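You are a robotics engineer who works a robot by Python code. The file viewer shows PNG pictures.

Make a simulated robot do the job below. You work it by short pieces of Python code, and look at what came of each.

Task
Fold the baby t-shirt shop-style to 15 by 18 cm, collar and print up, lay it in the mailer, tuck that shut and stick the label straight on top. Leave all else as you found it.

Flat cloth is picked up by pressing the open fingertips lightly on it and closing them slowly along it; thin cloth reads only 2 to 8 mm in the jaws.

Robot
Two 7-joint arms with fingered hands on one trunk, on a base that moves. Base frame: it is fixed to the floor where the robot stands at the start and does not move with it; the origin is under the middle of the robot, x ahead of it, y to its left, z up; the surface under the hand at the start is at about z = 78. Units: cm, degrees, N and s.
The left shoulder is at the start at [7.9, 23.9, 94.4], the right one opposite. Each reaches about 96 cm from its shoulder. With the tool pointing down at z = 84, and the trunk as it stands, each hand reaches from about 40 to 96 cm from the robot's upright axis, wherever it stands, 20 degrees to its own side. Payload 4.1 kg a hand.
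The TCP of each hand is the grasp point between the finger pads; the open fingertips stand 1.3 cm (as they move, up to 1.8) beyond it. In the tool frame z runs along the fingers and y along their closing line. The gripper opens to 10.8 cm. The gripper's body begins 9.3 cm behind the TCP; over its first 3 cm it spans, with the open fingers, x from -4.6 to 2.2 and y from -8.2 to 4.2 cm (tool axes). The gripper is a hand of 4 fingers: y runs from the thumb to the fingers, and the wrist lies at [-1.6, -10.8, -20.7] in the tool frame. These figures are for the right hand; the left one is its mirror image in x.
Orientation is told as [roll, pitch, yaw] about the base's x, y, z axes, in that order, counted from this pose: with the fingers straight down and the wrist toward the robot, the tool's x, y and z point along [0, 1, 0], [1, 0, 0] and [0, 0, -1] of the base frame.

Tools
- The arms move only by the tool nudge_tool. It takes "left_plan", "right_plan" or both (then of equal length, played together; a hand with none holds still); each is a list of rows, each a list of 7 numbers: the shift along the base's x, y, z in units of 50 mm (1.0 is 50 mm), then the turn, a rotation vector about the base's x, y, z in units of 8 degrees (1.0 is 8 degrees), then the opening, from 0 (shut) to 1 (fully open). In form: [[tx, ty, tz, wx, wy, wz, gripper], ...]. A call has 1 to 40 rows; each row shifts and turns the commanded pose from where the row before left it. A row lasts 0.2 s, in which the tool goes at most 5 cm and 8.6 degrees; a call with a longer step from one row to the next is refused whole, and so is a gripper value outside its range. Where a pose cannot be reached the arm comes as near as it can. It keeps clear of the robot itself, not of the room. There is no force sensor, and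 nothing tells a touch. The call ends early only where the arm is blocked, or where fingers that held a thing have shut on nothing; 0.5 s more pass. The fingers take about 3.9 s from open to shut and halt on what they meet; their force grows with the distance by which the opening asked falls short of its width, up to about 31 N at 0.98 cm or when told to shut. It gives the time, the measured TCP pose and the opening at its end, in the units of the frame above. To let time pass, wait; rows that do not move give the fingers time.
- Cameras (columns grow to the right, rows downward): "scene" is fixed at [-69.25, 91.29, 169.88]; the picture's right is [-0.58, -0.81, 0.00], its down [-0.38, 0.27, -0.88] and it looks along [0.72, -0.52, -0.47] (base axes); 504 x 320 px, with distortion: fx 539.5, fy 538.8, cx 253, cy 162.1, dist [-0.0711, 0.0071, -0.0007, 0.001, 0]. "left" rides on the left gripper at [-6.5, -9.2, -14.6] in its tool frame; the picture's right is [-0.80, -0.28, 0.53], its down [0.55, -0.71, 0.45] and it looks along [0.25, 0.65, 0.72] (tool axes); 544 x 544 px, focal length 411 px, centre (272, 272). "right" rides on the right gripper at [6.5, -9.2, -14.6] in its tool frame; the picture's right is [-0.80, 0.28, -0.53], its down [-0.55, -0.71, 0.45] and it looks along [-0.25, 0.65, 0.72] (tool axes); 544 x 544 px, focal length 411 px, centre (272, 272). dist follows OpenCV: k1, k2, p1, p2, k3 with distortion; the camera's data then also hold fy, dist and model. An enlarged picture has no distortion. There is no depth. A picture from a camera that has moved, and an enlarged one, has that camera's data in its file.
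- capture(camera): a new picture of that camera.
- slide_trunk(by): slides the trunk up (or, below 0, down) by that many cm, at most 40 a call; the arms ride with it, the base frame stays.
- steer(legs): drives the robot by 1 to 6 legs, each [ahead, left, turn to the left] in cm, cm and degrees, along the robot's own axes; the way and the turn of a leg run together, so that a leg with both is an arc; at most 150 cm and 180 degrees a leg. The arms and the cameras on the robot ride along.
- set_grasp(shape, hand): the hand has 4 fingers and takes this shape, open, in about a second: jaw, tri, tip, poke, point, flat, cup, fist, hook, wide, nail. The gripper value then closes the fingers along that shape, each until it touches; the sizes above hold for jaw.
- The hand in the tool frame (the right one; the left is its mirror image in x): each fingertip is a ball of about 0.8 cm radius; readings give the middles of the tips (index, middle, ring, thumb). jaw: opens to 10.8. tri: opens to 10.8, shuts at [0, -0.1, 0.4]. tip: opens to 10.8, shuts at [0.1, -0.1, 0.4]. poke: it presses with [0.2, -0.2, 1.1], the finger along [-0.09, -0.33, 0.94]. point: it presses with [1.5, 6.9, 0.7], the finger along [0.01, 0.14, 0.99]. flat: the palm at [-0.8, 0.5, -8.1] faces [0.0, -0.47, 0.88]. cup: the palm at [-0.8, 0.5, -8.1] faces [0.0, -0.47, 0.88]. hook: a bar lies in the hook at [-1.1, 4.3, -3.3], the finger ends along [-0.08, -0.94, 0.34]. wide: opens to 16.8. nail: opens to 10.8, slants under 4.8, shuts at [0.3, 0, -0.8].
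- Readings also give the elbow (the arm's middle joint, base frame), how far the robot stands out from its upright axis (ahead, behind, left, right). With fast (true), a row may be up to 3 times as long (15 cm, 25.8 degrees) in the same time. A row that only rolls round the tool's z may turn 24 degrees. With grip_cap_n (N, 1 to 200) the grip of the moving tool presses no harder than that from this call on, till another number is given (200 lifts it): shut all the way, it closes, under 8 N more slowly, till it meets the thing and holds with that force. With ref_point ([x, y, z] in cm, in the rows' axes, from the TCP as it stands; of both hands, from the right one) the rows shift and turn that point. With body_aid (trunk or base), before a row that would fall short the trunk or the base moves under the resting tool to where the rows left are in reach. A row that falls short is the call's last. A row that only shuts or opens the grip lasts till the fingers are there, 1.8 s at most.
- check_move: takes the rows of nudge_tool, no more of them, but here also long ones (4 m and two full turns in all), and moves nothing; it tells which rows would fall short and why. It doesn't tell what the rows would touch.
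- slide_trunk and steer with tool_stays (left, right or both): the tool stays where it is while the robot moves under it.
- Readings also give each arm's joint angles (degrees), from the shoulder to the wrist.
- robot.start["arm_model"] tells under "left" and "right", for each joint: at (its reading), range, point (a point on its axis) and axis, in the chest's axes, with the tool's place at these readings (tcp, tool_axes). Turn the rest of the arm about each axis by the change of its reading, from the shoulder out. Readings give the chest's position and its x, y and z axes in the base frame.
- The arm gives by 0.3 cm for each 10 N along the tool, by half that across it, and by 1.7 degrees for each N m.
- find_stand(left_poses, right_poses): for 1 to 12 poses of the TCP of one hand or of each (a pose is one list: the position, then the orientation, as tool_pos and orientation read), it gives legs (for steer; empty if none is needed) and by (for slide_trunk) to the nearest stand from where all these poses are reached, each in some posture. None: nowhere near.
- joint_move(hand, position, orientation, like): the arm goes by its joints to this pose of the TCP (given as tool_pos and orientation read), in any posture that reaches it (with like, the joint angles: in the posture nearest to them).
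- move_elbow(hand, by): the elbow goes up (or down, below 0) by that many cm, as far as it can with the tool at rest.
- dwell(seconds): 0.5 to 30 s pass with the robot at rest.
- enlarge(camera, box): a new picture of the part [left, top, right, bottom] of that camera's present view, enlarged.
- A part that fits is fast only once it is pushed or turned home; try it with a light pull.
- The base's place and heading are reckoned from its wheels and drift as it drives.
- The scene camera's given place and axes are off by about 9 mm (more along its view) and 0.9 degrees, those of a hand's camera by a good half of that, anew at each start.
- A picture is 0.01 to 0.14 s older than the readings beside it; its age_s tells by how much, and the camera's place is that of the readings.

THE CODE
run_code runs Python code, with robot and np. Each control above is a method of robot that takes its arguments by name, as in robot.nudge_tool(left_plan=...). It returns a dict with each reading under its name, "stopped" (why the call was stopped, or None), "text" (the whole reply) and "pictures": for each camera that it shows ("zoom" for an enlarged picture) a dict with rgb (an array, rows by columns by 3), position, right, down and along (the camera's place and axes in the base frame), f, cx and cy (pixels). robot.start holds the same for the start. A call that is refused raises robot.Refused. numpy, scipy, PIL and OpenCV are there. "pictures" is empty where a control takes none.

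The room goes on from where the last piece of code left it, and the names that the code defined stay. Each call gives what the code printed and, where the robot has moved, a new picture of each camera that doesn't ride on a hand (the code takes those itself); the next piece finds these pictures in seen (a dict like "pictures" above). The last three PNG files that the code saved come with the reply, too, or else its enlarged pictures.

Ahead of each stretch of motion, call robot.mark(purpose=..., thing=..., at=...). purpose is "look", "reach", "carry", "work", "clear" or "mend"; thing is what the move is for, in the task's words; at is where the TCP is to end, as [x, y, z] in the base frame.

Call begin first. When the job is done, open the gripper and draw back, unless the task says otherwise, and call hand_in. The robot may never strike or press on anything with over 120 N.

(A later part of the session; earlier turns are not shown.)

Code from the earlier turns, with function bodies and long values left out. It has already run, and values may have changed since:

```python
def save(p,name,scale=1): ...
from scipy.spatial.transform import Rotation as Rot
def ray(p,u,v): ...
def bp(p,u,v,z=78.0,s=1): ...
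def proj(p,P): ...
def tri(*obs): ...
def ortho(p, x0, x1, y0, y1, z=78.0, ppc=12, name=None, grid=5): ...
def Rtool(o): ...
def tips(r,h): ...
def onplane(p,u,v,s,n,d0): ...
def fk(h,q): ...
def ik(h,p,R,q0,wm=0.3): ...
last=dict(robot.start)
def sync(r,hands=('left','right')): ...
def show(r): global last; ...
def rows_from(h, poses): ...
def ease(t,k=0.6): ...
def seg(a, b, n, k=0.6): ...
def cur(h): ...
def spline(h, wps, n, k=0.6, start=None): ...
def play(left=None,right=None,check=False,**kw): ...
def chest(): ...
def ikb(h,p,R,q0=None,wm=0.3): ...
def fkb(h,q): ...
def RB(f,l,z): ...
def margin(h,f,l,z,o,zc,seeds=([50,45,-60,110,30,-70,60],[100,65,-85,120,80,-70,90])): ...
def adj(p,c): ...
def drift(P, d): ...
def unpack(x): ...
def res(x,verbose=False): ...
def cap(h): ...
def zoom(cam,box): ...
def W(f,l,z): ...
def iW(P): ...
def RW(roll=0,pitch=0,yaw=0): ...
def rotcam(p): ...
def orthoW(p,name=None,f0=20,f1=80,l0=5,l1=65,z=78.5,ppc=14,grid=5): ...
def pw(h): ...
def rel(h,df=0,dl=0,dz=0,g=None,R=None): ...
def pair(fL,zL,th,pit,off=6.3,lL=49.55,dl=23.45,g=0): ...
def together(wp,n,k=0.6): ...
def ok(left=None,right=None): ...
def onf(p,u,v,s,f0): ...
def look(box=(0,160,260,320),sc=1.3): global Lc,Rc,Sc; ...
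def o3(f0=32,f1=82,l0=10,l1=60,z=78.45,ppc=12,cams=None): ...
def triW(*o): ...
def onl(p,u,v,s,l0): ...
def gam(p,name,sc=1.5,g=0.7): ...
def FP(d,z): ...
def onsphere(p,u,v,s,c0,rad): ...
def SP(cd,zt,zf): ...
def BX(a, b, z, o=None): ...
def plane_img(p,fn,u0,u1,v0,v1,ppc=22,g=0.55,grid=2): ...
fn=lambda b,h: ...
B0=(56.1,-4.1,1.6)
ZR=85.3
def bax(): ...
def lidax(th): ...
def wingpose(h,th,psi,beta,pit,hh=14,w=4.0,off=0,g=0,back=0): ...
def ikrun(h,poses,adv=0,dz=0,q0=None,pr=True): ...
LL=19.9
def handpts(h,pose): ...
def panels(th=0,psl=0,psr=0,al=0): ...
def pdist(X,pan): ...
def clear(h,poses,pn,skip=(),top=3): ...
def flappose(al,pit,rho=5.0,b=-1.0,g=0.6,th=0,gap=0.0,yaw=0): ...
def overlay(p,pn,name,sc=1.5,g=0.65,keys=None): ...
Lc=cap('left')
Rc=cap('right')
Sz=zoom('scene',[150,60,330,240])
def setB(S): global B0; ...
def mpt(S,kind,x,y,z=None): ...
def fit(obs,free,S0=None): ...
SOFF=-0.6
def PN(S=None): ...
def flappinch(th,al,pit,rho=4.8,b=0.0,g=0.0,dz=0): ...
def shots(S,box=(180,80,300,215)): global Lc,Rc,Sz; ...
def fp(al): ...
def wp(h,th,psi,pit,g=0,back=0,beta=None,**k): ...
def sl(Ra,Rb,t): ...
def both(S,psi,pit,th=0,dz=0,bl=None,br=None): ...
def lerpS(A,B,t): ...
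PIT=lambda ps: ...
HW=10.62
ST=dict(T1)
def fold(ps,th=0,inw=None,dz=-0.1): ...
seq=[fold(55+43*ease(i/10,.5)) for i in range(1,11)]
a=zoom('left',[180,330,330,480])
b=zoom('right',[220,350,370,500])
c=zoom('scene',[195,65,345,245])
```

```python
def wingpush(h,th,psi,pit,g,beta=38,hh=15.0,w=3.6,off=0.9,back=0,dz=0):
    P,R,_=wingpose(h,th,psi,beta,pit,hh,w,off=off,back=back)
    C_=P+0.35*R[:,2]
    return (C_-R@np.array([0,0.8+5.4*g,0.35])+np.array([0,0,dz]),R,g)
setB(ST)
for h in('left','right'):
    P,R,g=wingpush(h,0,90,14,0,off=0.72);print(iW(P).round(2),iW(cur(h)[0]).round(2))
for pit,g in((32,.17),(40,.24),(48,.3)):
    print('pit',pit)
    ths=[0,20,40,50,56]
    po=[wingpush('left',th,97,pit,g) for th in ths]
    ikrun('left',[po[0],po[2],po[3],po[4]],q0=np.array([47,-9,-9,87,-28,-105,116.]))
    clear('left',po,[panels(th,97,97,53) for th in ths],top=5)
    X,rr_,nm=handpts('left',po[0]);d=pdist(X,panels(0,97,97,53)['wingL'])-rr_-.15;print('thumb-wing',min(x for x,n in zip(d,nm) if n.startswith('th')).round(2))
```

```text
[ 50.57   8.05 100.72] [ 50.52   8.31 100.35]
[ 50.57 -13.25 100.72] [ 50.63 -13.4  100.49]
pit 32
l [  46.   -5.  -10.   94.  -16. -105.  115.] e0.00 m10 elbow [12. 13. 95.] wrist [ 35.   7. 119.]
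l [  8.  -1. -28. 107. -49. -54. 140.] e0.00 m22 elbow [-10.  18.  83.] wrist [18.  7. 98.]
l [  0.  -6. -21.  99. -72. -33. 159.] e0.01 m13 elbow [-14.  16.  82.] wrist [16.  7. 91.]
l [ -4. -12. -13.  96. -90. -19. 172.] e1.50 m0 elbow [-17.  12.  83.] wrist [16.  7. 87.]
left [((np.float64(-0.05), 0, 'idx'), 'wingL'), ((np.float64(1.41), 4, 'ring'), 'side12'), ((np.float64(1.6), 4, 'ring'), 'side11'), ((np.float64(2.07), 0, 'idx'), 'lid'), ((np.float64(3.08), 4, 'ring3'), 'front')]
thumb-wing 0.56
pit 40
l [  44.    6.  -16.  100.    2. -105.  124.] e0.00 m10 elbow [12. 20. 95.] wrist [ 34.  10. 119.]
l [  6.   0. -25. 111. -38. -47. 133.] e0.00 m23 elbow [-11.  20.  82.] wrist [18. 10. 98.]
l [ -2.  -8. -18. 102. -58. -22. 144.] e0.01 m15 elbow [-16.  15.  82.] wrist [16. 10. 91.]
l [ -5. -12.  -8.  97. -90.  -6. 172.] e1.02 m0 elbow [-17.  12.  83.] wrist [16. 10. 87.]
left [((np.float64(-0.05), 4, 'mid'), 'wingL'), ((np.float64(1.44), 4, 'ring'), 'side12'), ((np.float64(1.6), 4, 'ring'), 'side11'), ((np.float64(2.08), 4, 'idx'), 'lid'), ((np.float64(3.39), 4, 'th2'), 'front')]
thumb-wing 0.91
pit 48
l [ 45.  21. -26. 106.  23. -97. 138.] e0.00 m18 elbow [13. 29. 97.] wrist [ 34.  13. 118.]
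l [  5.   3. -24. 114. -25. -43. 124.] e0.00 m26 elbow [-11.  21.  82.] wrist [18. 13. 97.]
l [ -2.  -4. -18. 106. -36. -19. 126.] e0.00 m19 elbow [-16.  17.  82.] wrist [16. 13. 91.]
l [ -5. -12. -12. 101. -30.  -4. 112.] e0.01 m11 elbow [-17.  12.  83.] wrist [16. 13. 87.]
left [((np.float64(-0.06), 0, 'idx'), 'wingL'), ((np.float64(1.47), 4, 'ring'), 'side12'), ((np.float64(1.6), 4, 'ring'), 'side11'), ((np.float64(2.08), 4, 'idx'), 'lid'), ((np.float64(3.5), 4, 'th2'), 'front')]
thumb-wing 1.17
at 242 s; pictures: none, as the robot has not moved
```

```python
CT={}
uh,uw,eb=lidax(0)
for h,s in(('left',1),('right',-1)):
    P,R,_=cur(h);Cc=P+R@np.array([0,0.6,0.33])-BX(0,s*HW,ZR);CT[h]=(Cc@uh,Cc@uw,s*(Cc@eb));print(h,np.round(CT[h],2))
def wq(h,th,pit,g,inw,roll=1.0,dz=0,beta=38,back=0,yoff=None):
    s=1 if h=='left' else -1
    uh,uw,eb=lidax(th);hh,w,off=CT[h]
    R=wingpose(h,th,89+8*roll,beta,pit)[1]
    Cc=BX(0,s*HW,ZR+dz)+(hh-0.3*roll+back*np.cos(np.radians(beta)))*uh+(w-0.23*roll+back*np.sin(np.radians(beta)))*uw+s*(off-inw)*eb
    return (Cc-R@np.array([0,(0.6+0.2*min(1,g/0.05))+5.4*g,0.33]),R,g)
G=0.27;PITW=45;INW=0.75
seq=[]
for i in range(1,10):
    t=ease(i/9,.5);seq.append([wq(h,0,14+(PITW-14)*t,G*t,INW*min(1,t*1.3),t) for h in('left','right')])
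for th in(0,2,5,9,13,15):seq.append([wq(h,th,PITW,G,INW,dz=-0.2*min(1,th/10)) for h in('left','right')])
full=seq+[[wq(h,th,PITW,G,INW,dz=-0.2) for h in('left','right')] for th in range(20,56,5)]
print(ok([s[0] for s in full],[s[1] for s in full]))
print([round(float(np.linalg.norm((s[0][0]+s[0][1]@np.array([1.6,-10.8,-20.7]))-(s[1][0]+s[1][1]@np.array([-1.6,-10.8,-20.7])))),1) for s in seq])
robot.mark(purpose='work',thing='lid of the mailer',at=[float(x) for x in seq[-1][1][0]])
r=play([s[0] for s in seq],[s[1] for s in seq]);pw('left');pw('right')
shots(dict(ST,psl=96,psr=96,th=15))
```

```text
left [14.69  3.69  0.79]
right [14.82  3.58  0.69]
True
[12.3, 13.8, 15.8, 18.1, 20.5, 22.8, 25.1, 27.1, 28.5, 28.5, 28.5, 28.5, 28.5, 28.5, 28.5]
t 245.0 stopped None base [-22.44, -11.0, 19.7]
  left [41.26, 21.57, 99.3] [-62.8, 26.9, 77.5] w 2.89 q [41.4, 35.3, -47.7, 116.7, 10.2, -83.2, 159.6] elb [-3.61, 39.0, 98.3]
  right [47.34, 4.75, 99.48] [63.3, 27.0, -37.6] w 3.0 q [39.4, 31.6, -44.3, 116.2, 8.0, -84.4, 155.8] elb [23.0, -36.3, 96.4]
left W [46.13  6.32 99.3 ] cmd [46.14  6.57 99.25] w 2.89 tips [[-0.9, 2.03, 0.31], [0.95, 2.17, 0.4], [2.81, 2.34, 0.05], [0.16, -2.28, 0.34]]
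   tipsW [[47.83, 7.73, 98.97], [46.85, 7.6, 97.4], [45.58, 7.78, 95.99], [45.16, 4.36, 100.07]]
right W [ 46.15 -11.57  99.48] cmd [ 46.21 -11.67  99.41] w 3.0 tips [[0.83, 2.36, 0.4], [-0.94, 2.08, 0.43], [-2.73, 2.38, 0.15], [-0.07, -2.35, 0.3]]
   tipsW [[48.04, -13.16, 98.91], [46.86, -12.75, 97.62], [45.76, -12.98, 96.17], [45.17, -9.6, 100.37]]
at 245 s; pictures: scene, l.png, r.png, z.png
```

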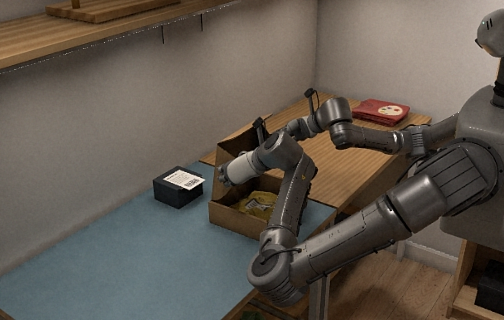

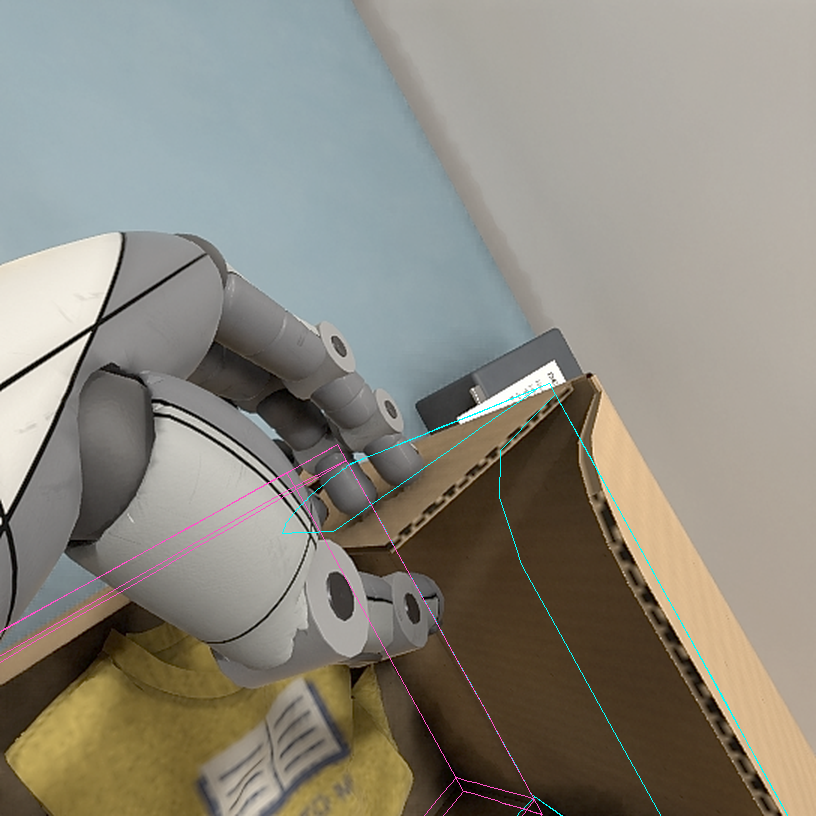

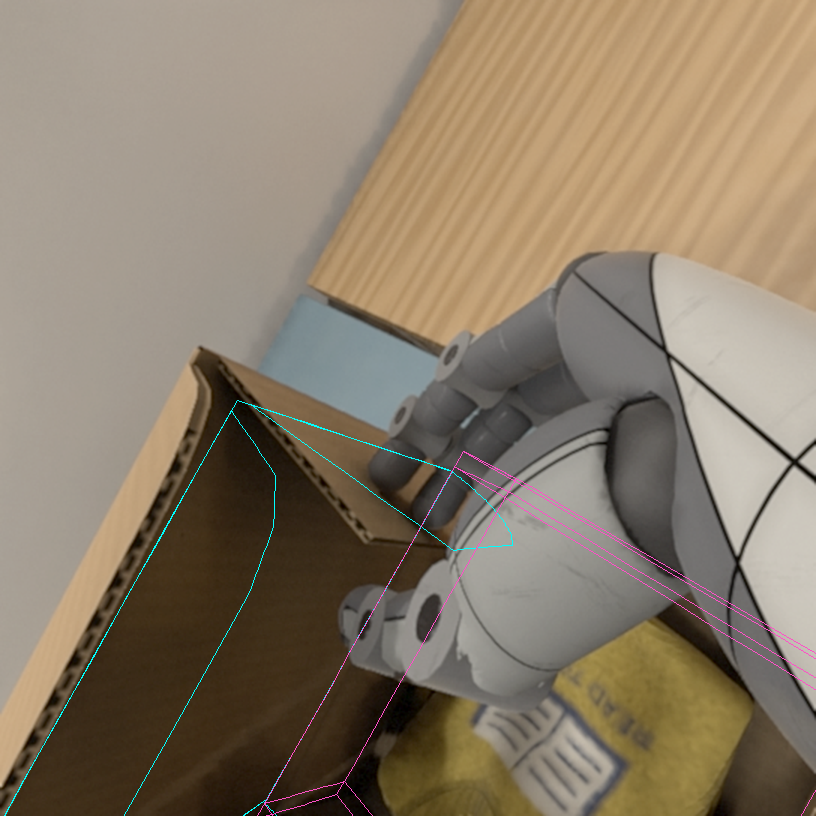

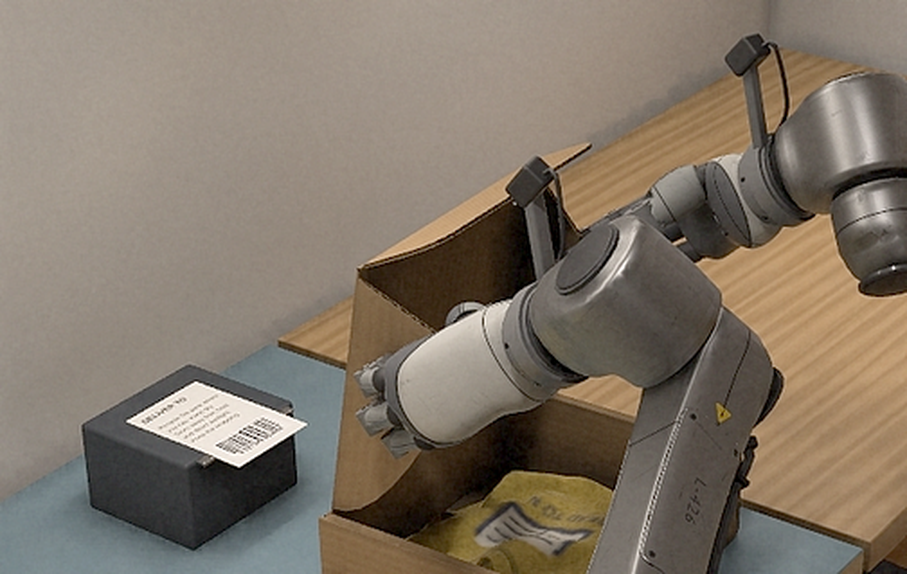

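```python
obs=[(Lc,1.5,591,375,('lid',10.75,20.05)),(Lc,1.5,393,548,('wingL',6.35,17.1)),(Lc,1.5,569,386,('wingL',0.3,19.2),.5),
(Rc,1.5,201,348,('lid',-10.75,20.05)),(Rc,1.5,369,542,('wingR',6.35,17.1)),(Rc,1.5,222,363,('wingR',0.3,19.2),.5),
(Sz,1.8,358,269,('lid',10.75,20.05)),(Sz,1.8,320,518,('box',0,11.9,85.3),2),(Sz,1.8,590,145,('flap',-9.7,6.1),.5)]
S=fit(obs,['f','l','yaw','th','psl','psr','al'],dict(ST,th=10,psl=108,psr=108))
def onwing(S):
    pn=PN(S)
    for h,k in(('left','wingL'),('right','wingR')):
        o,u,v,_=pn[k];D=tips(last,h)-o;print(h,'w',(D@u).round(2),'h',(D@v).round(2),'n',(D@np.cross(u,v)).round(2))
onwing(S)
overlay(Lc,PN(S),'l.png');overlay(Rc,PN(S),'r.png')
Sz2=zoom('scene',[180,100,330,260]);Sq=dict(Sz2);Sq['position']=Sz2['position']-W(0,SOFF,0);overlay(Sq,PN(S),'z.png',2);setB(ST)
```

```text
{'f': 54.25, 'l': -2.99, 'yaw': 2.06, 'th': 9.89, 'psl': 99.46, 'psr': 111.82, 'al': 52.0}
[0.04 0.02 0.12 0.03 0.01 0.08 0.02 0.04 0.03]
left w [3.48 4.73 6.15 6.55] h [14.5  13.13 11.95 16.06] n [ 0.92  1.03  1.49 -1.89]
right w [4.1  5.53 6.7  7.72] h [14.54 13.46 12.22 16.44] n [-0.9  -0.99 -1.67  1.59]
at 245 s; pictures: l.png, r.png, z.png
```

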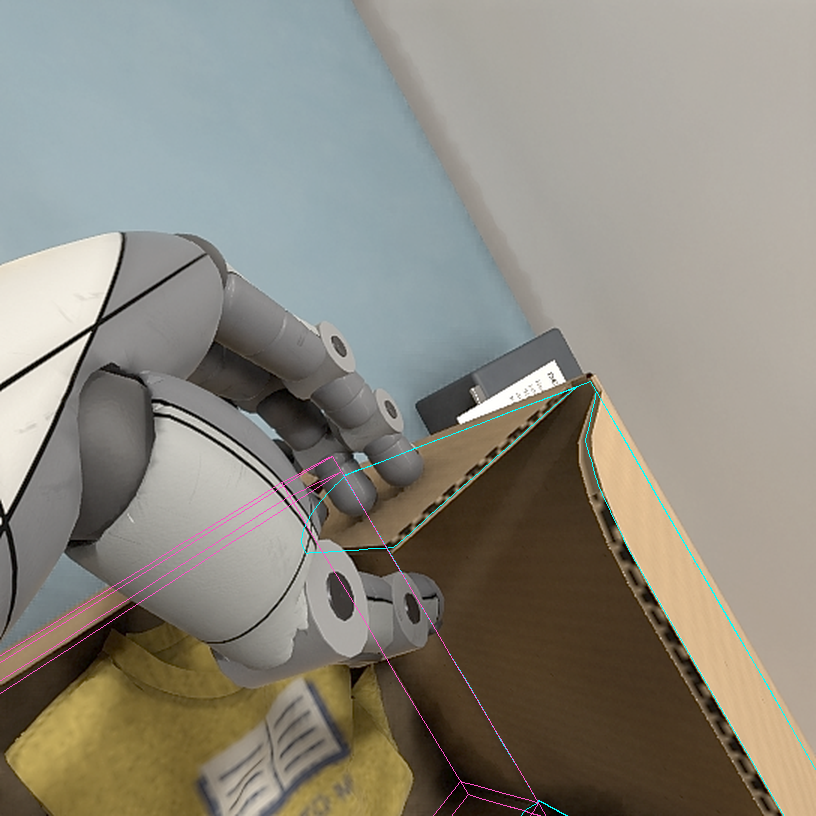

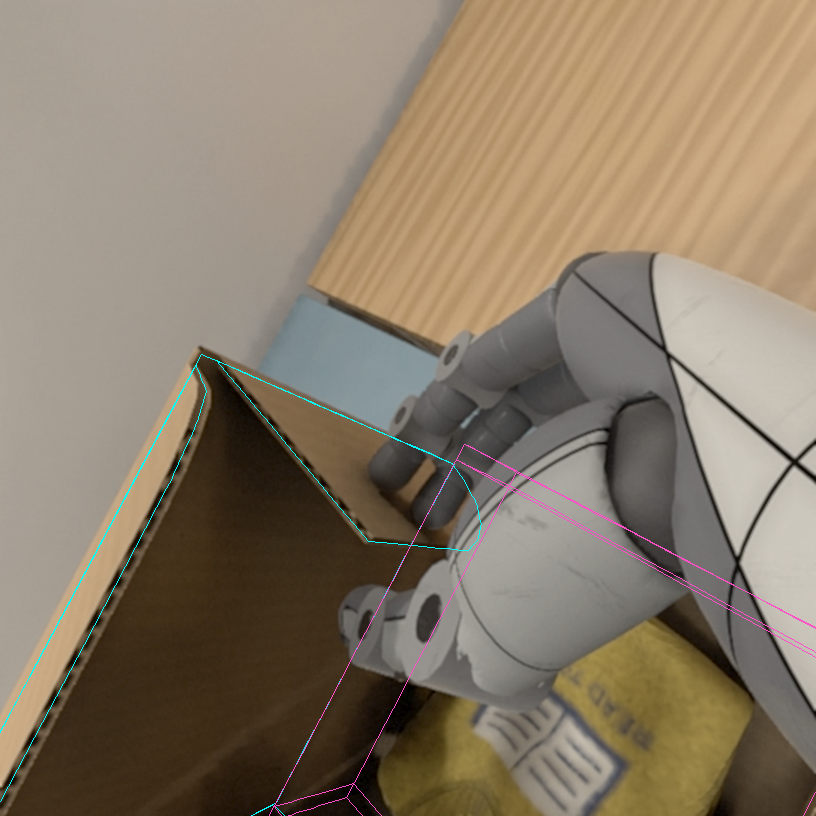

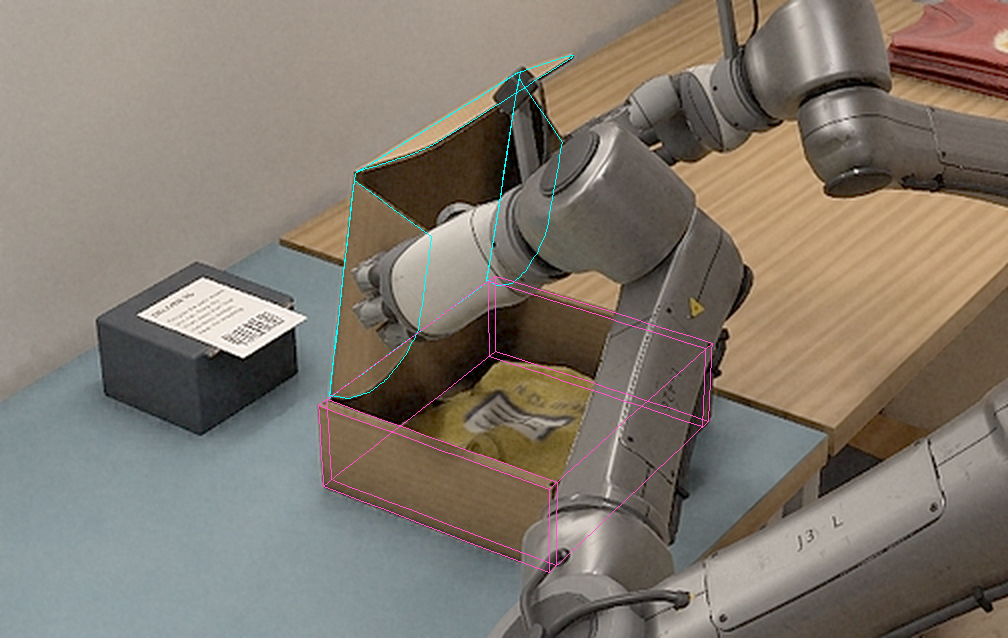

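```python
ST=dict(S);setB(ST)
PW={'left':(14.15,4.5),'right':(14.35,5.1)}
def wz(h,S,th,psi=97,pit=27,g=0,beta=38,dz=0,back=0):
    setB(S);P,R,_=wingpose(h,th,psi,beta,pit,PW[h][0],PW[h][1],back=back);setB(ST);return (P+np.array([0,0,dz]),R,g)
def wsep(a,b):return round(float(np.linalg.norm((a[0]+a[1]@np.array([1.6,-10.8,-20.7]))-(b[0]+b[1]@np.array([-1.6,-10.8,-20.7])))),1)
def fingerblend(h,end,n,g_end):
    # interpolate with the fingertip centre (not the TCP) as reference
    P0,R0,g0=cur(h);c0=P0+R0@np.array([0,.8+5.4*g0,.35]);c1=end[0]+end[1]@np.array([0,.85,.35]);o=[]
    for i in range(1,n+1):
        t=ease(i/n,.4);g=g0*(1-t)+g_end*t;R=sl(R0,end[1],t);o.append((c0*(1-t)+c1*t-R@np.array([0,.8+5.4*g,.35]),R,g))
    return o
El,Er=wz('left',ST,10),wz('right',ST,10)
pl=fingerblend('left',El,8,0.02)+[El]*3;pr=fingerblend('right',Er,8,0.02)+[Er]*3
print([wsep(a,b) for a,b in zip(pl,pr)])
S2=dict(ST,yaw=0.5)
sw=[[wz(h,lerpS(ST,S2,min(1,(th-10)/20)),th,dz=-0.2) for h in('left','right')] for th in range(14,54,4)]
print(ok(pl+[s[0] for s in sw],pr+[s[1] for s in sw]))
for h,j in(('left',0),('right',1)):
    clear(h,[s[j] for s in sw],[PN(dict(lerpS(ST,S2,min(1,(th-10)/20)),th=th,psl=97,psr=97)) for th in range(14,54,4)],top=5);setB(ST)
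    X,rr_,nm=handpts(h,(El,Er)[j]);d=pdist(X,PN(dict(ST,th=10,psl=97,psr=97))['wing'+'LR'[j]])-rr_-.15;print([(n,round(x,2)) for x,n in zip(d,nm) if n=='th'])
for adv,dz in((0,0),(0,-10),(-8,0),(0,8)):
    print(adv,dz);ikrun('left',[sw[-1][0]],adv,dz,q0=np.array([5,-4,-26,95,-76,-49,160.]))
```

```text
[27.3, 25.8, 24.0, 22.1, 20.3, 18.6, 17.1, 16.0, 16.1, 16.1, 16.1]
True
left [((np.float64(-0.54), 9, 'th'), 'wingL'), ((np.float64(1.55), 9, 'ring'), 'side12'), ((np.float64(1.66), 9, 'ring'), 'side11'), ((np.float64(2.73), 0, 'idx'), 'lid'), ((np.float64(3.37), 9, 'body'), 'front')]
[('th', np.float64(-0.26)), ('th', np.float64(-0.41)), ('th', np.float64(-0.55)), ('th', np.float64(-0.57))]
right [((np.float64(-0.44), 0, 'th'), 'wingR'), ((np.float64(1.22), 9, 'ring'), 'side-12'), ((np.float64(1.33), 9, 'ring'), 'side-11'), ((np.float64(3.07), 9, 'ring3'), 'front'), ((np.float64(3.33), 0, 'idx'), 'lid')]
[('th', np.float64(-0.26)), ('th', np.float64(-0.41)), ('th', np.float64(-0.48)), ('th', np.float64(-0.08))]
0 0
l [  3.  -4. -25.  94. -78. -41. 169.] e0.01 m3 elbow [-13.  17.  82.] wrist [17.  5. 90.]
0 -10
l [ 10.  -2. -29. 108. -62. -55. 149.] e0.00 m21 elbow [-9. 18. 73.] wrist [17.  5. 90.]
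-8 0
l [ 14.  -6. -17.  81. -79. -38. 172.] e0.01 m0 elbow [-14.  16.  84.] wrist [17.  5. 90.]
0 8
l [ -2. -13. -12.  87. -90. -26. 172.] e2.81 m0 elbow [-16.  11.  91.] wrist [17.  5. 90.]
at 245 s; pictures: scene
```

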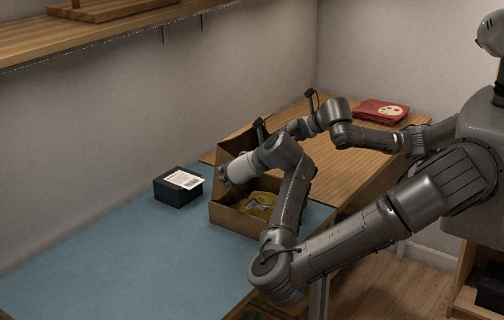

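```python
PW['left']=(14.2,4.65)
El,Er=wz('left',ST,10,pit=25,beta=42),wz('right',ST,10,pit=25,beta=42)
pl=fingerblend('left',El,8,0.02)+[El]*3;pr=fingerblend('right',Er,8,0.02)+[Er]*3
print([wsep(a,b) for a,b in zip(pl,pr)])
SA=dict(ST)
def swing(th):
    S_=lerpS(SA,dict(SA,yaw=0.5),min(1,(th-10)/20))
    return [wz(h,S_,th,pit=25,beta=np.interp(th,[10,52],[42,33]),dz=-0.2*min(1,(th-10)/8)) for h in('left','right')]
robot.mark(purpose='mend',thing='wings of the mailer lid',at=[float(x) for x in Er[0]])
r=play(pl,pr,grip_cap_n=15);pw('left');pw('right')
if not r['stopped']:
    sw=[swing(10+20*ease(i/8,.5)) for i in range(1,9)]
    robot.mark(purpose='work',thing='lid of the mailer',at=[float(x) for x in sw[-1][1][0]])
    r=play([s[0] for s in sw],[s[1] for s in sw]);pw('left');pw('right')
shots(dict(ST,yaw=.5,psl=97,psr=97,th=30),box=(185,120,305,255))
```

```text
[27.1, 25.3, 23.3, 21.1, 19.0, 17.0, 15.3, 14.0, 14.1, 14.1, 14.1]
t 249.7 stopped None base [-22.44, -11.0, 19.7]
  left [41.59, 22.15, 98.73] [-55.1, 16.3, 98.4] w 0.55 q [41.7, 16.5, -42.5, 105.8, -9.9, -106.1, 150.1] elb [1.3, 28.5, 94.1]
  right [48.62, 3.29, 98.83] [54.8, 16.5, -54.7] w 0.74 q [41.8, 21.1, -43.4, 108.6, -4.8, -103.4, 150.0] elb [22.3, -29.3, 95.0]
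left W [46.63  6.75 98.73] cmd [46.61  6.91 98.68] w 0.55 tips [[-0.81, 0.89, 0.37], [0.91, 1.1, 0.39], [2.84, 0.89, 0.08], [-0.24, -0.62, 0.25]]
   tipsW [[47.58, 7.56, 98.91], [46.59, 7.56, 97.49], [45.14, 7.24, 96.2], [46.86, 6.12, 98.96]]
right W [ 46.86 -13.37  98.83] cmd [ 46.87 -13.38  98.75] w 0.74 tips [[0.78, 1.06, 0.45], [-1.03, 1.18, 0.39], [-2.72, 0.67, 0.18], [0.06, -0.68, 0.25]]
   tipsW [[47.95, -14.24, 98.89], [46.82, -14.25, 97.47], [45.49, -13.74, 96.41], [46.91, -12.66, 98.93]]
t 251.8 stopped None base [-22.44, -11.0, 19.7]
  left [37.8, 20.99, 95.41] [-70.8, 12.2, 92.6] w 0.51 q [25.5, 13.7, -43.6, 107.9, -34.4, -87.6, 152.2] elb [-7.4, 25.5, 87.1]
  right [44.36, 1.94, 95.24] [70.9, 12.7, -52.1] w 0.66 q [24.6, 14.7, -43.4, 109.2, -33.6, -86.9, 152.2] elb [12.4, -30.7, 87.0]
left W [42.68  6.94 95.41] cmd [42.75  7.08 95.2 ] w 0.51 tips [[-0.81, 0.89, 0.37], [1.06, 1.03, 0.41], [2.86, 0.82, -0.08], [-0.24, -0.62, 0.25]]
   tipsW [[43.56, 7.72, 95.85], [42.94, 7.67, 94.08], [41.77, 7.47, 92.62], [42.81, 6.3, 95.68]]
right W [ 42.39 -13.2   95.24] cmd [ 42.47 -13.22  95.11] w 0.66 tips [[0.9, 1.12, 0.4], [-1.03, 1.2, 0.45], [-2.67, 0.59, 0.05], [0.18, -0.64, 0.18]]
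   tipsW [[43.42, -14.18, 95.7], [42.77, -14.05, 93.88], [41.61, -13.47, 92.63], [42.43, -12.56, 95.49]]
at 252 s; pictures: scene, l.png, r.png, z.png
```

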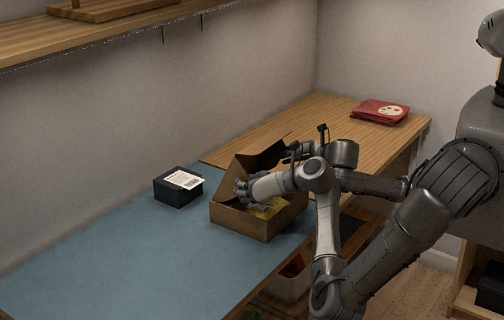

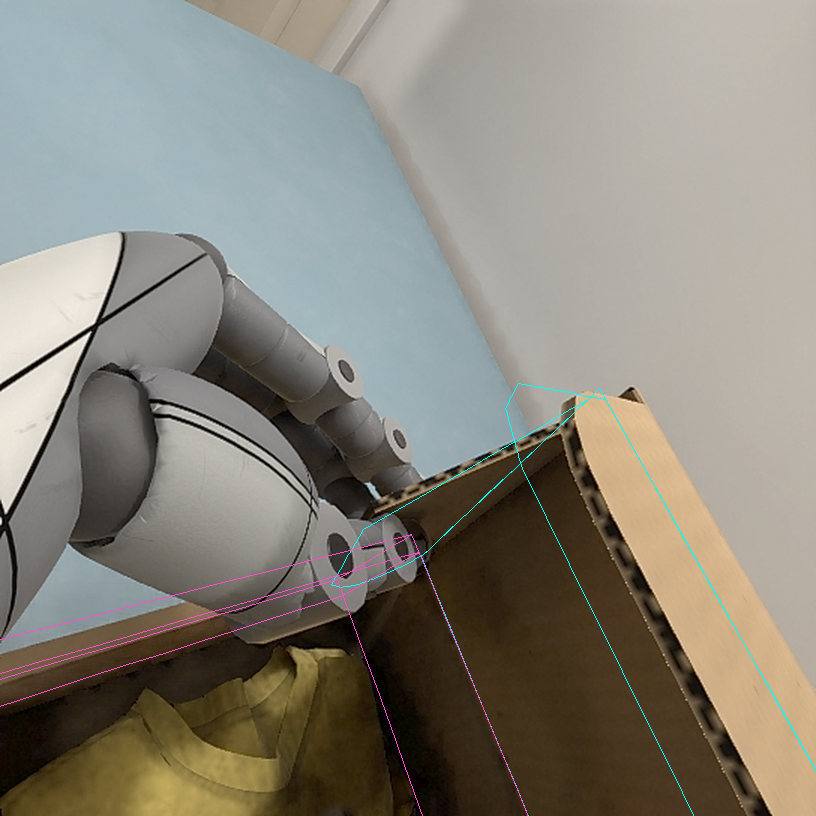

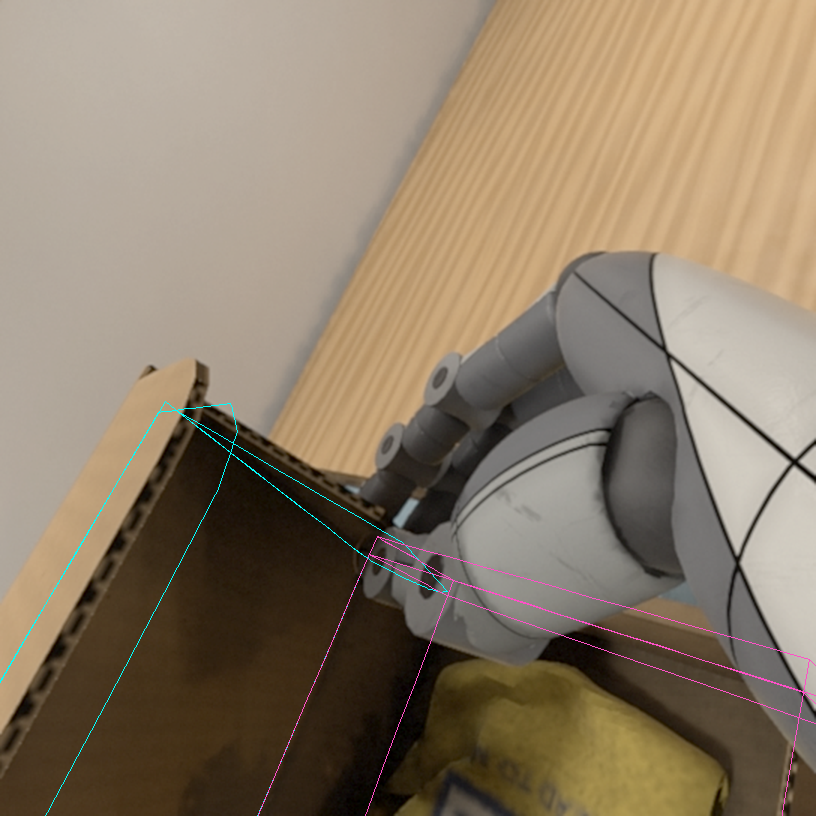

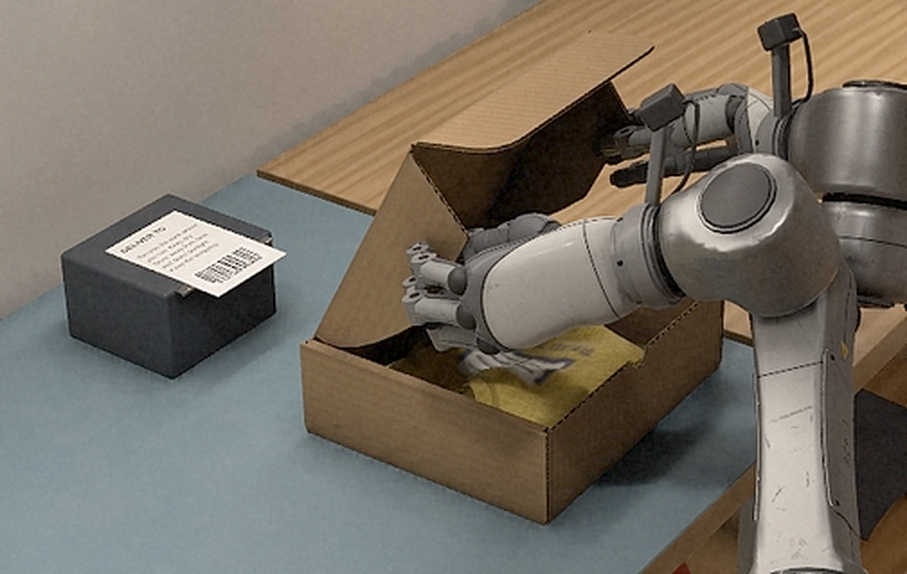

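```python
obs=[(Lc,1.5,633,389,('lid',10.75,20.05)),(Lc,1.5,378,505,('wingL',6.35,17.1)),
(Rc,1.5,150,367,('lid',-10.75,20.05)),(Rc,1.5,387,513,('wingR',6.35,17.1)),
(Sz,1.8,412,145,('lid',10.75,20.05)),(Sz,1.8,301,343,('box',0,11.9,85.3),2),(Sz,1.8,546,433,('box',-20.3,11.9,85.3),2),(Sz,1.8,547,524,('box',-20.3,11.9,78.15),2),(Sz,1.8,306,428,('box',0,11.9,78.15),2),(Sz,1.8,720,367,('box',-20.3,-11.9,78.15))]
S=fit(obs,['f','l','yaw','th','psl','psr'],dict(ST,th=27,psl=97,psr=97));onwing(S)
overlay(Lc,PN(S),'l.png');overlay(Rc,PN(S),'r.png')
Sz2=zoom('scene',[200,140,300,245]);Sq=dict(Sz2);Sq['position']=Sz2['position']-W(0,SOFF,0);overlay(Sq,PN(S),'z.png',2);setB(ST)
```

```text
{'f': 54.16, 'l': -3.48, 'yaw': 1.12, 'th': 27.68, 'psl': 87.7, 'psr': 97.88, 'al': 52.0}
[0.12 0.02 0.05 0.1  0.03 0.12 0.17 0.14 0.12 0.12]
left w [4.32 5.69 7.39 5.03] h [14.16 12.89 12.14 14.38] n [ 0.62  0.52  0.28 -0.82]
right w [4.84 6.26 7.92 6.  ] h [14.29 12.99 12.41 14.56] n [-0.53 -0.59 -0.21  0.96]
at 252 s; pictures: l.png, r.png, z.png
```

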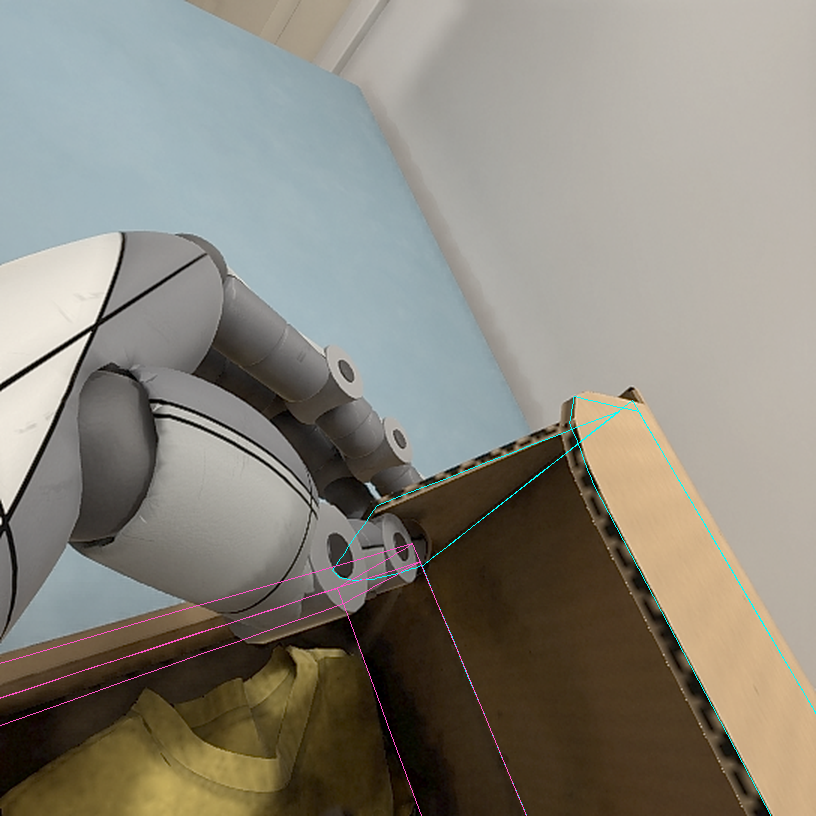

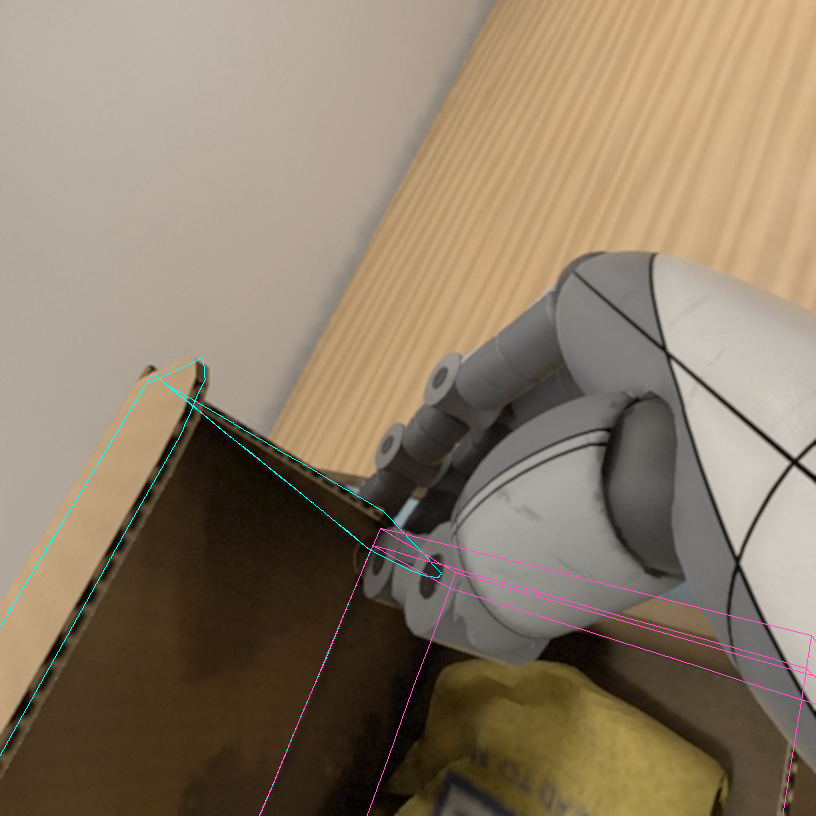

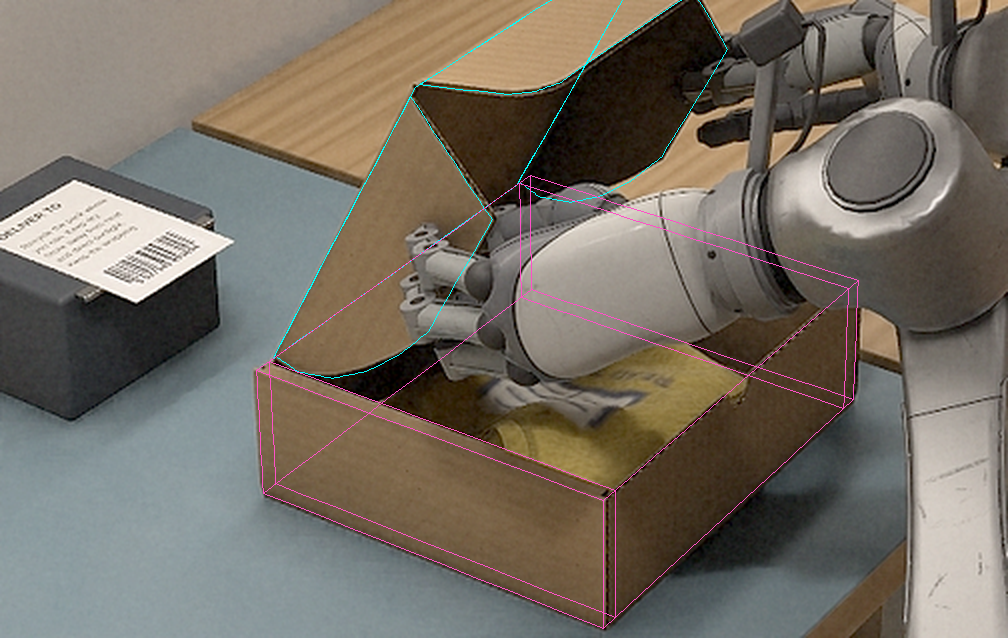

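```python
def swing2(th):
    o=swing(th);ea,eb,ez=bax();k=0.2*min(1,(th-30)/5)
    return [(o[0][0]-k*eb,o[0][1],0),(o[1][0]+k*eb,o[1][1],0)]
sw=[swing2(30+23*ease(i/10,.5)) for i in range(1,11)]
print(ok([s[0] for s in sw],[s[1] for s in sw]),[wsep(*s) for s in sw])
robot.mark(purpose='work',thing='lid of the mailer',at=[float(x) for x in sw[-1][1][0]])
r=play([s[0] for s in sw],[s[1] for s in sw]);pw('left');pw('right')
shots(dict(S,psl=92,psr=95,th=50),box=(195,135,305,250))
```

```text
True [14.4, 14.2, 14.2, 14.2, 14.2, 14.3, 14.3, 14.4, 14.4, 14.4]
t 254.3 stopped None base [-22.44, -11.0, 19.7]
  left [35.06, 19.85, 90.22] [-88.9, 6.8, 89.3] w 0.47 q [8.7, 7.1, -37.6, 95.6, -68.5, -58.3, 172.7] elb [-16.7, 19.0, 82.7]
  right [41.52, 1.09, 89.83] [88.5, 6.9, -48.9] w 0.62 q [7.6, 7.6, -36.9, 96.4, -68.2, -56.8, 172.2] elb [0.8, -31.4, 82.6]
left W [39.71  6.8  90.22] cmd [39.72  6.86 89.97] w 0.47 tips [[-0.81, 0.89, 0.37], [1.09, 1.26, 0.48], [2.85, 0.7, -0.07], [-0.03, -0.53, 0.23]]
   tipsW [[40.42, 7.58, 90.91], [40.53, 7.69, 88.98], [39.72, 7.18, 87.31], [39.74, 6.23, 90.31]]
right W [ 39.43 -13.04  89.83] cmd [ 39.49 -13.05  89.7 ] w 0.62 tips [[0.93, 1.0, 0.44], [-0.94, 1.1, 0.47], [-2.67, 0.59, 0.05], [0.07, -0.69, 0.24]]
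   tipsW [[40.27, -13.9, 90.62], [40.2, -13.79, 88.75], [39.51, -13.29, 87.11], [39.41, -12.32, 89.98]]
at 254 s; pictures: scene, l.png, r.png, z.png
```

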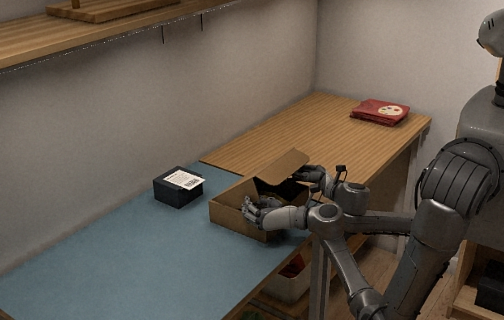

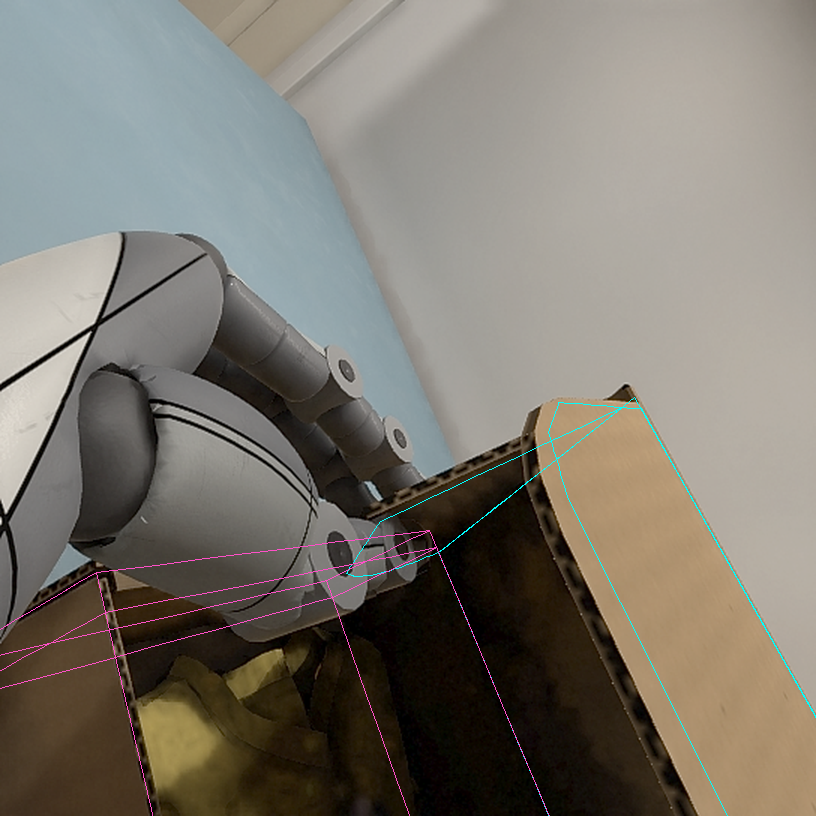

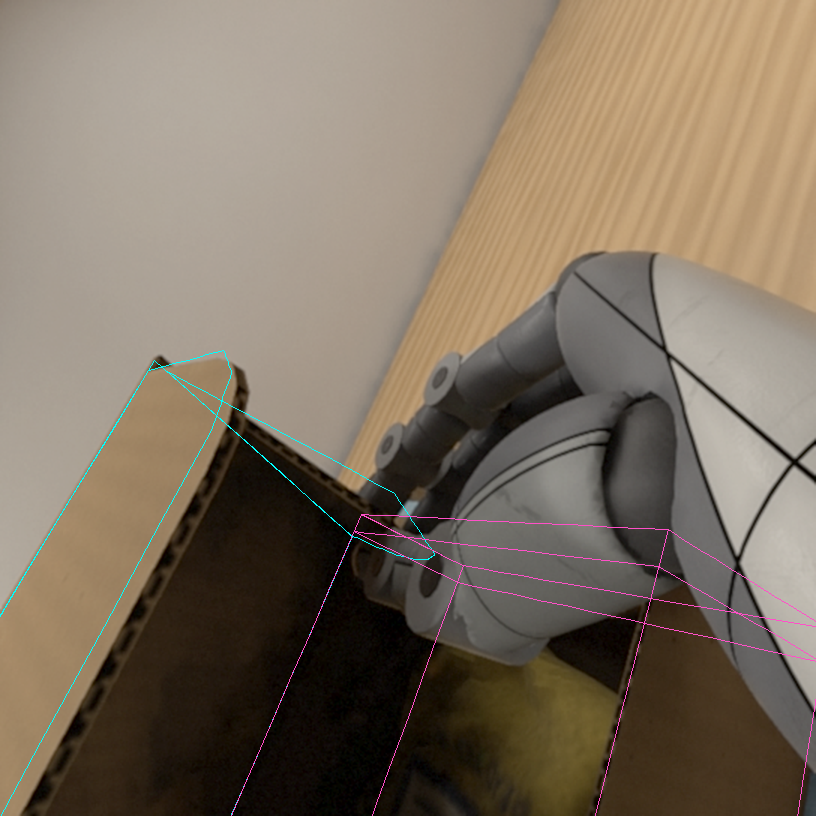

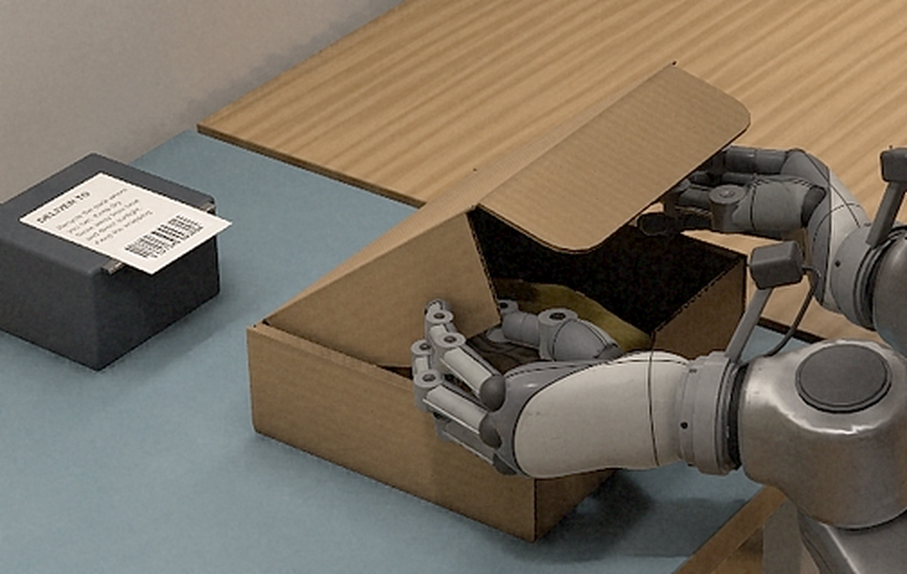

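```python
obs=[(Lc,1.5,626,386,('lid',10.75,20.05)),(Lc,1.5,373,507,('wingL',6.35,17.1)),(Lc,1.5,97,566,('box',-20.3,11.9,85.3),.7),(Lc,1.5,527,470,('flap',8.9,6.6),.2),
(Rc,1.5,160,357,('lid',-10.75,20.05)),(Rc,1.5,380,508,('wingR',6.35,17.1),.5),
(Sz,1.8,472,206,('lid',10.75,20.05)),(Sz,1.8,674,63,('lid',-10.75,20.05)),(Sz,1.8,248,328,('box',0,11.9,85.3),2),(Sz,1.8,536,542,('box',-20.3,11.9,78.15),2),(Sz,1.8,254,429,('box',0,11.9,78.15),2),(Sz,1.8,745,255,('box',-20.3,-11.9,85.3)),(Sz,1.8,590,250,('flap',8.6,6.6)),(Sz,1.8,749,125,('flap',-8.9,6.6))]
ST=fit(obs,['f','l','yaw','th','psl','psr','al'],dict(S,th=50));onwing(ST)
def cpose(th,al,b=-2.0,rho=4.0,hb=4.0,gapf=0,gapt=0,yaw=0):
    uh,uw,eb=lidax(th);ea,_,ez=bax();a=np.radians(al);t=np.cos(a)*uh+np.sin(a)*uw;m=-np.cos(a)*uw+np.sin(a)*uh
    cr=BX(0,b,ZR)+LL*uh;T=cr+rho*t+(1.0+gapt)*m;F=cr-hb*uh-(0.95+gapf)*uw
    d=F-T;L=np.linalg.norm(d);pit=-np.degrees(np.arctan2(d@ez,d@ea));R=RW(0,pit,B0[2]+yaw);g=(L-1.6)/10.8
    return ((T+F)/2-0.35*R[:,2],R,g)
setB(ST);ea,eb,ez=bax()
P,R,_=cur('right');Ce=cpose(ST['th'],ST['al'],gapf=0.3,gapt=0.4);print(iW(Ce[0]).round(1),Ce[2])
w0=(P-0.8*ea,R,0.18);w1=(P-4.2*ea-0.2*eb+0.3*ez,R,0.2);w2=(P-6.0*ea-7*eb+2*ez,sl(R,Ce[1],0.1),0.3)
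w3=(P-4*ea-9*eb+12*ez,sl(R,Ce[1],0.55),0.5);w4=(Ce[0]+5*ez-3*eb,sl(R,Ce[1],0.95),Ce[2])
pr=[(P,R,0.1),(P,R,0.18)]+spline('right',[w1,w2,w3,w4,Ce],26,0.7,start=(P,R,0.18))
clear('right',pr[3:],PN(),top=5);print(ok(None,pr))
def hh_clear(pl,pr):
    best=(99,)
    for i,(a,b) in enumerate(zip(pl,pr)):
        X,r1,n1=handpts('left',a);Y,r2,n2=handpts('right',b);D=np.linalg.norm(X[:,None]-Y[None],axis=2)-r1[:,None]-r2[None];j=np.unravel_index(D.argmin(),D.shape)
        best=min(best,(round(float(D[j]),1),i,n1[j[0]],n2[j[1]]))
    print('hands',best)
hh_clear([cur('left')]*len(pr[6:]),pr[6:])
overlay(Lc,PN(),'l.png');overlay(Rc,PN(),'r.png')
```

```text
{'f': 54.17, 'l': -3.45, 'yaw': 0.86, 'th': 50.45, 'psl': 89.09, 'psr': 98.92, 'al': 54.28}
[0.09 0.09 0.03 0.05 0.07 0.15 0.01 0.08 0.12 0.15 0.06 0.05 0.03 0.04]
left w [4.33 5.75 7.55 5.22] h [14.05 12.72 12.29 14.2 ] n [ 0.55  0.64  0.11 -0.8 ]
right w [4.85 6.33 8.09 6.11] h [14.23 13.08 12.56 14.45] n [-0.37 -0.49 -0.25  1.04]
[38.8 -5.7 97.7] 0.6230639176039849
right [((np.float64(0.29), 24, 'idx'), 'lid'), ((np.float64(0.32), 0, 'idx'), 'wingR'), ((np.float64(0.52), 24, 'th'), 'flap'), ((np.float64(0.54), 0, 'ring'), 'side-12'), ((np.float64(0.61), 0, 'ring'), 'side-11')]
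True
hands (11.2, 21, 'th', 'idx')
at 254 s; pictures: scene, l.png, r.png
```

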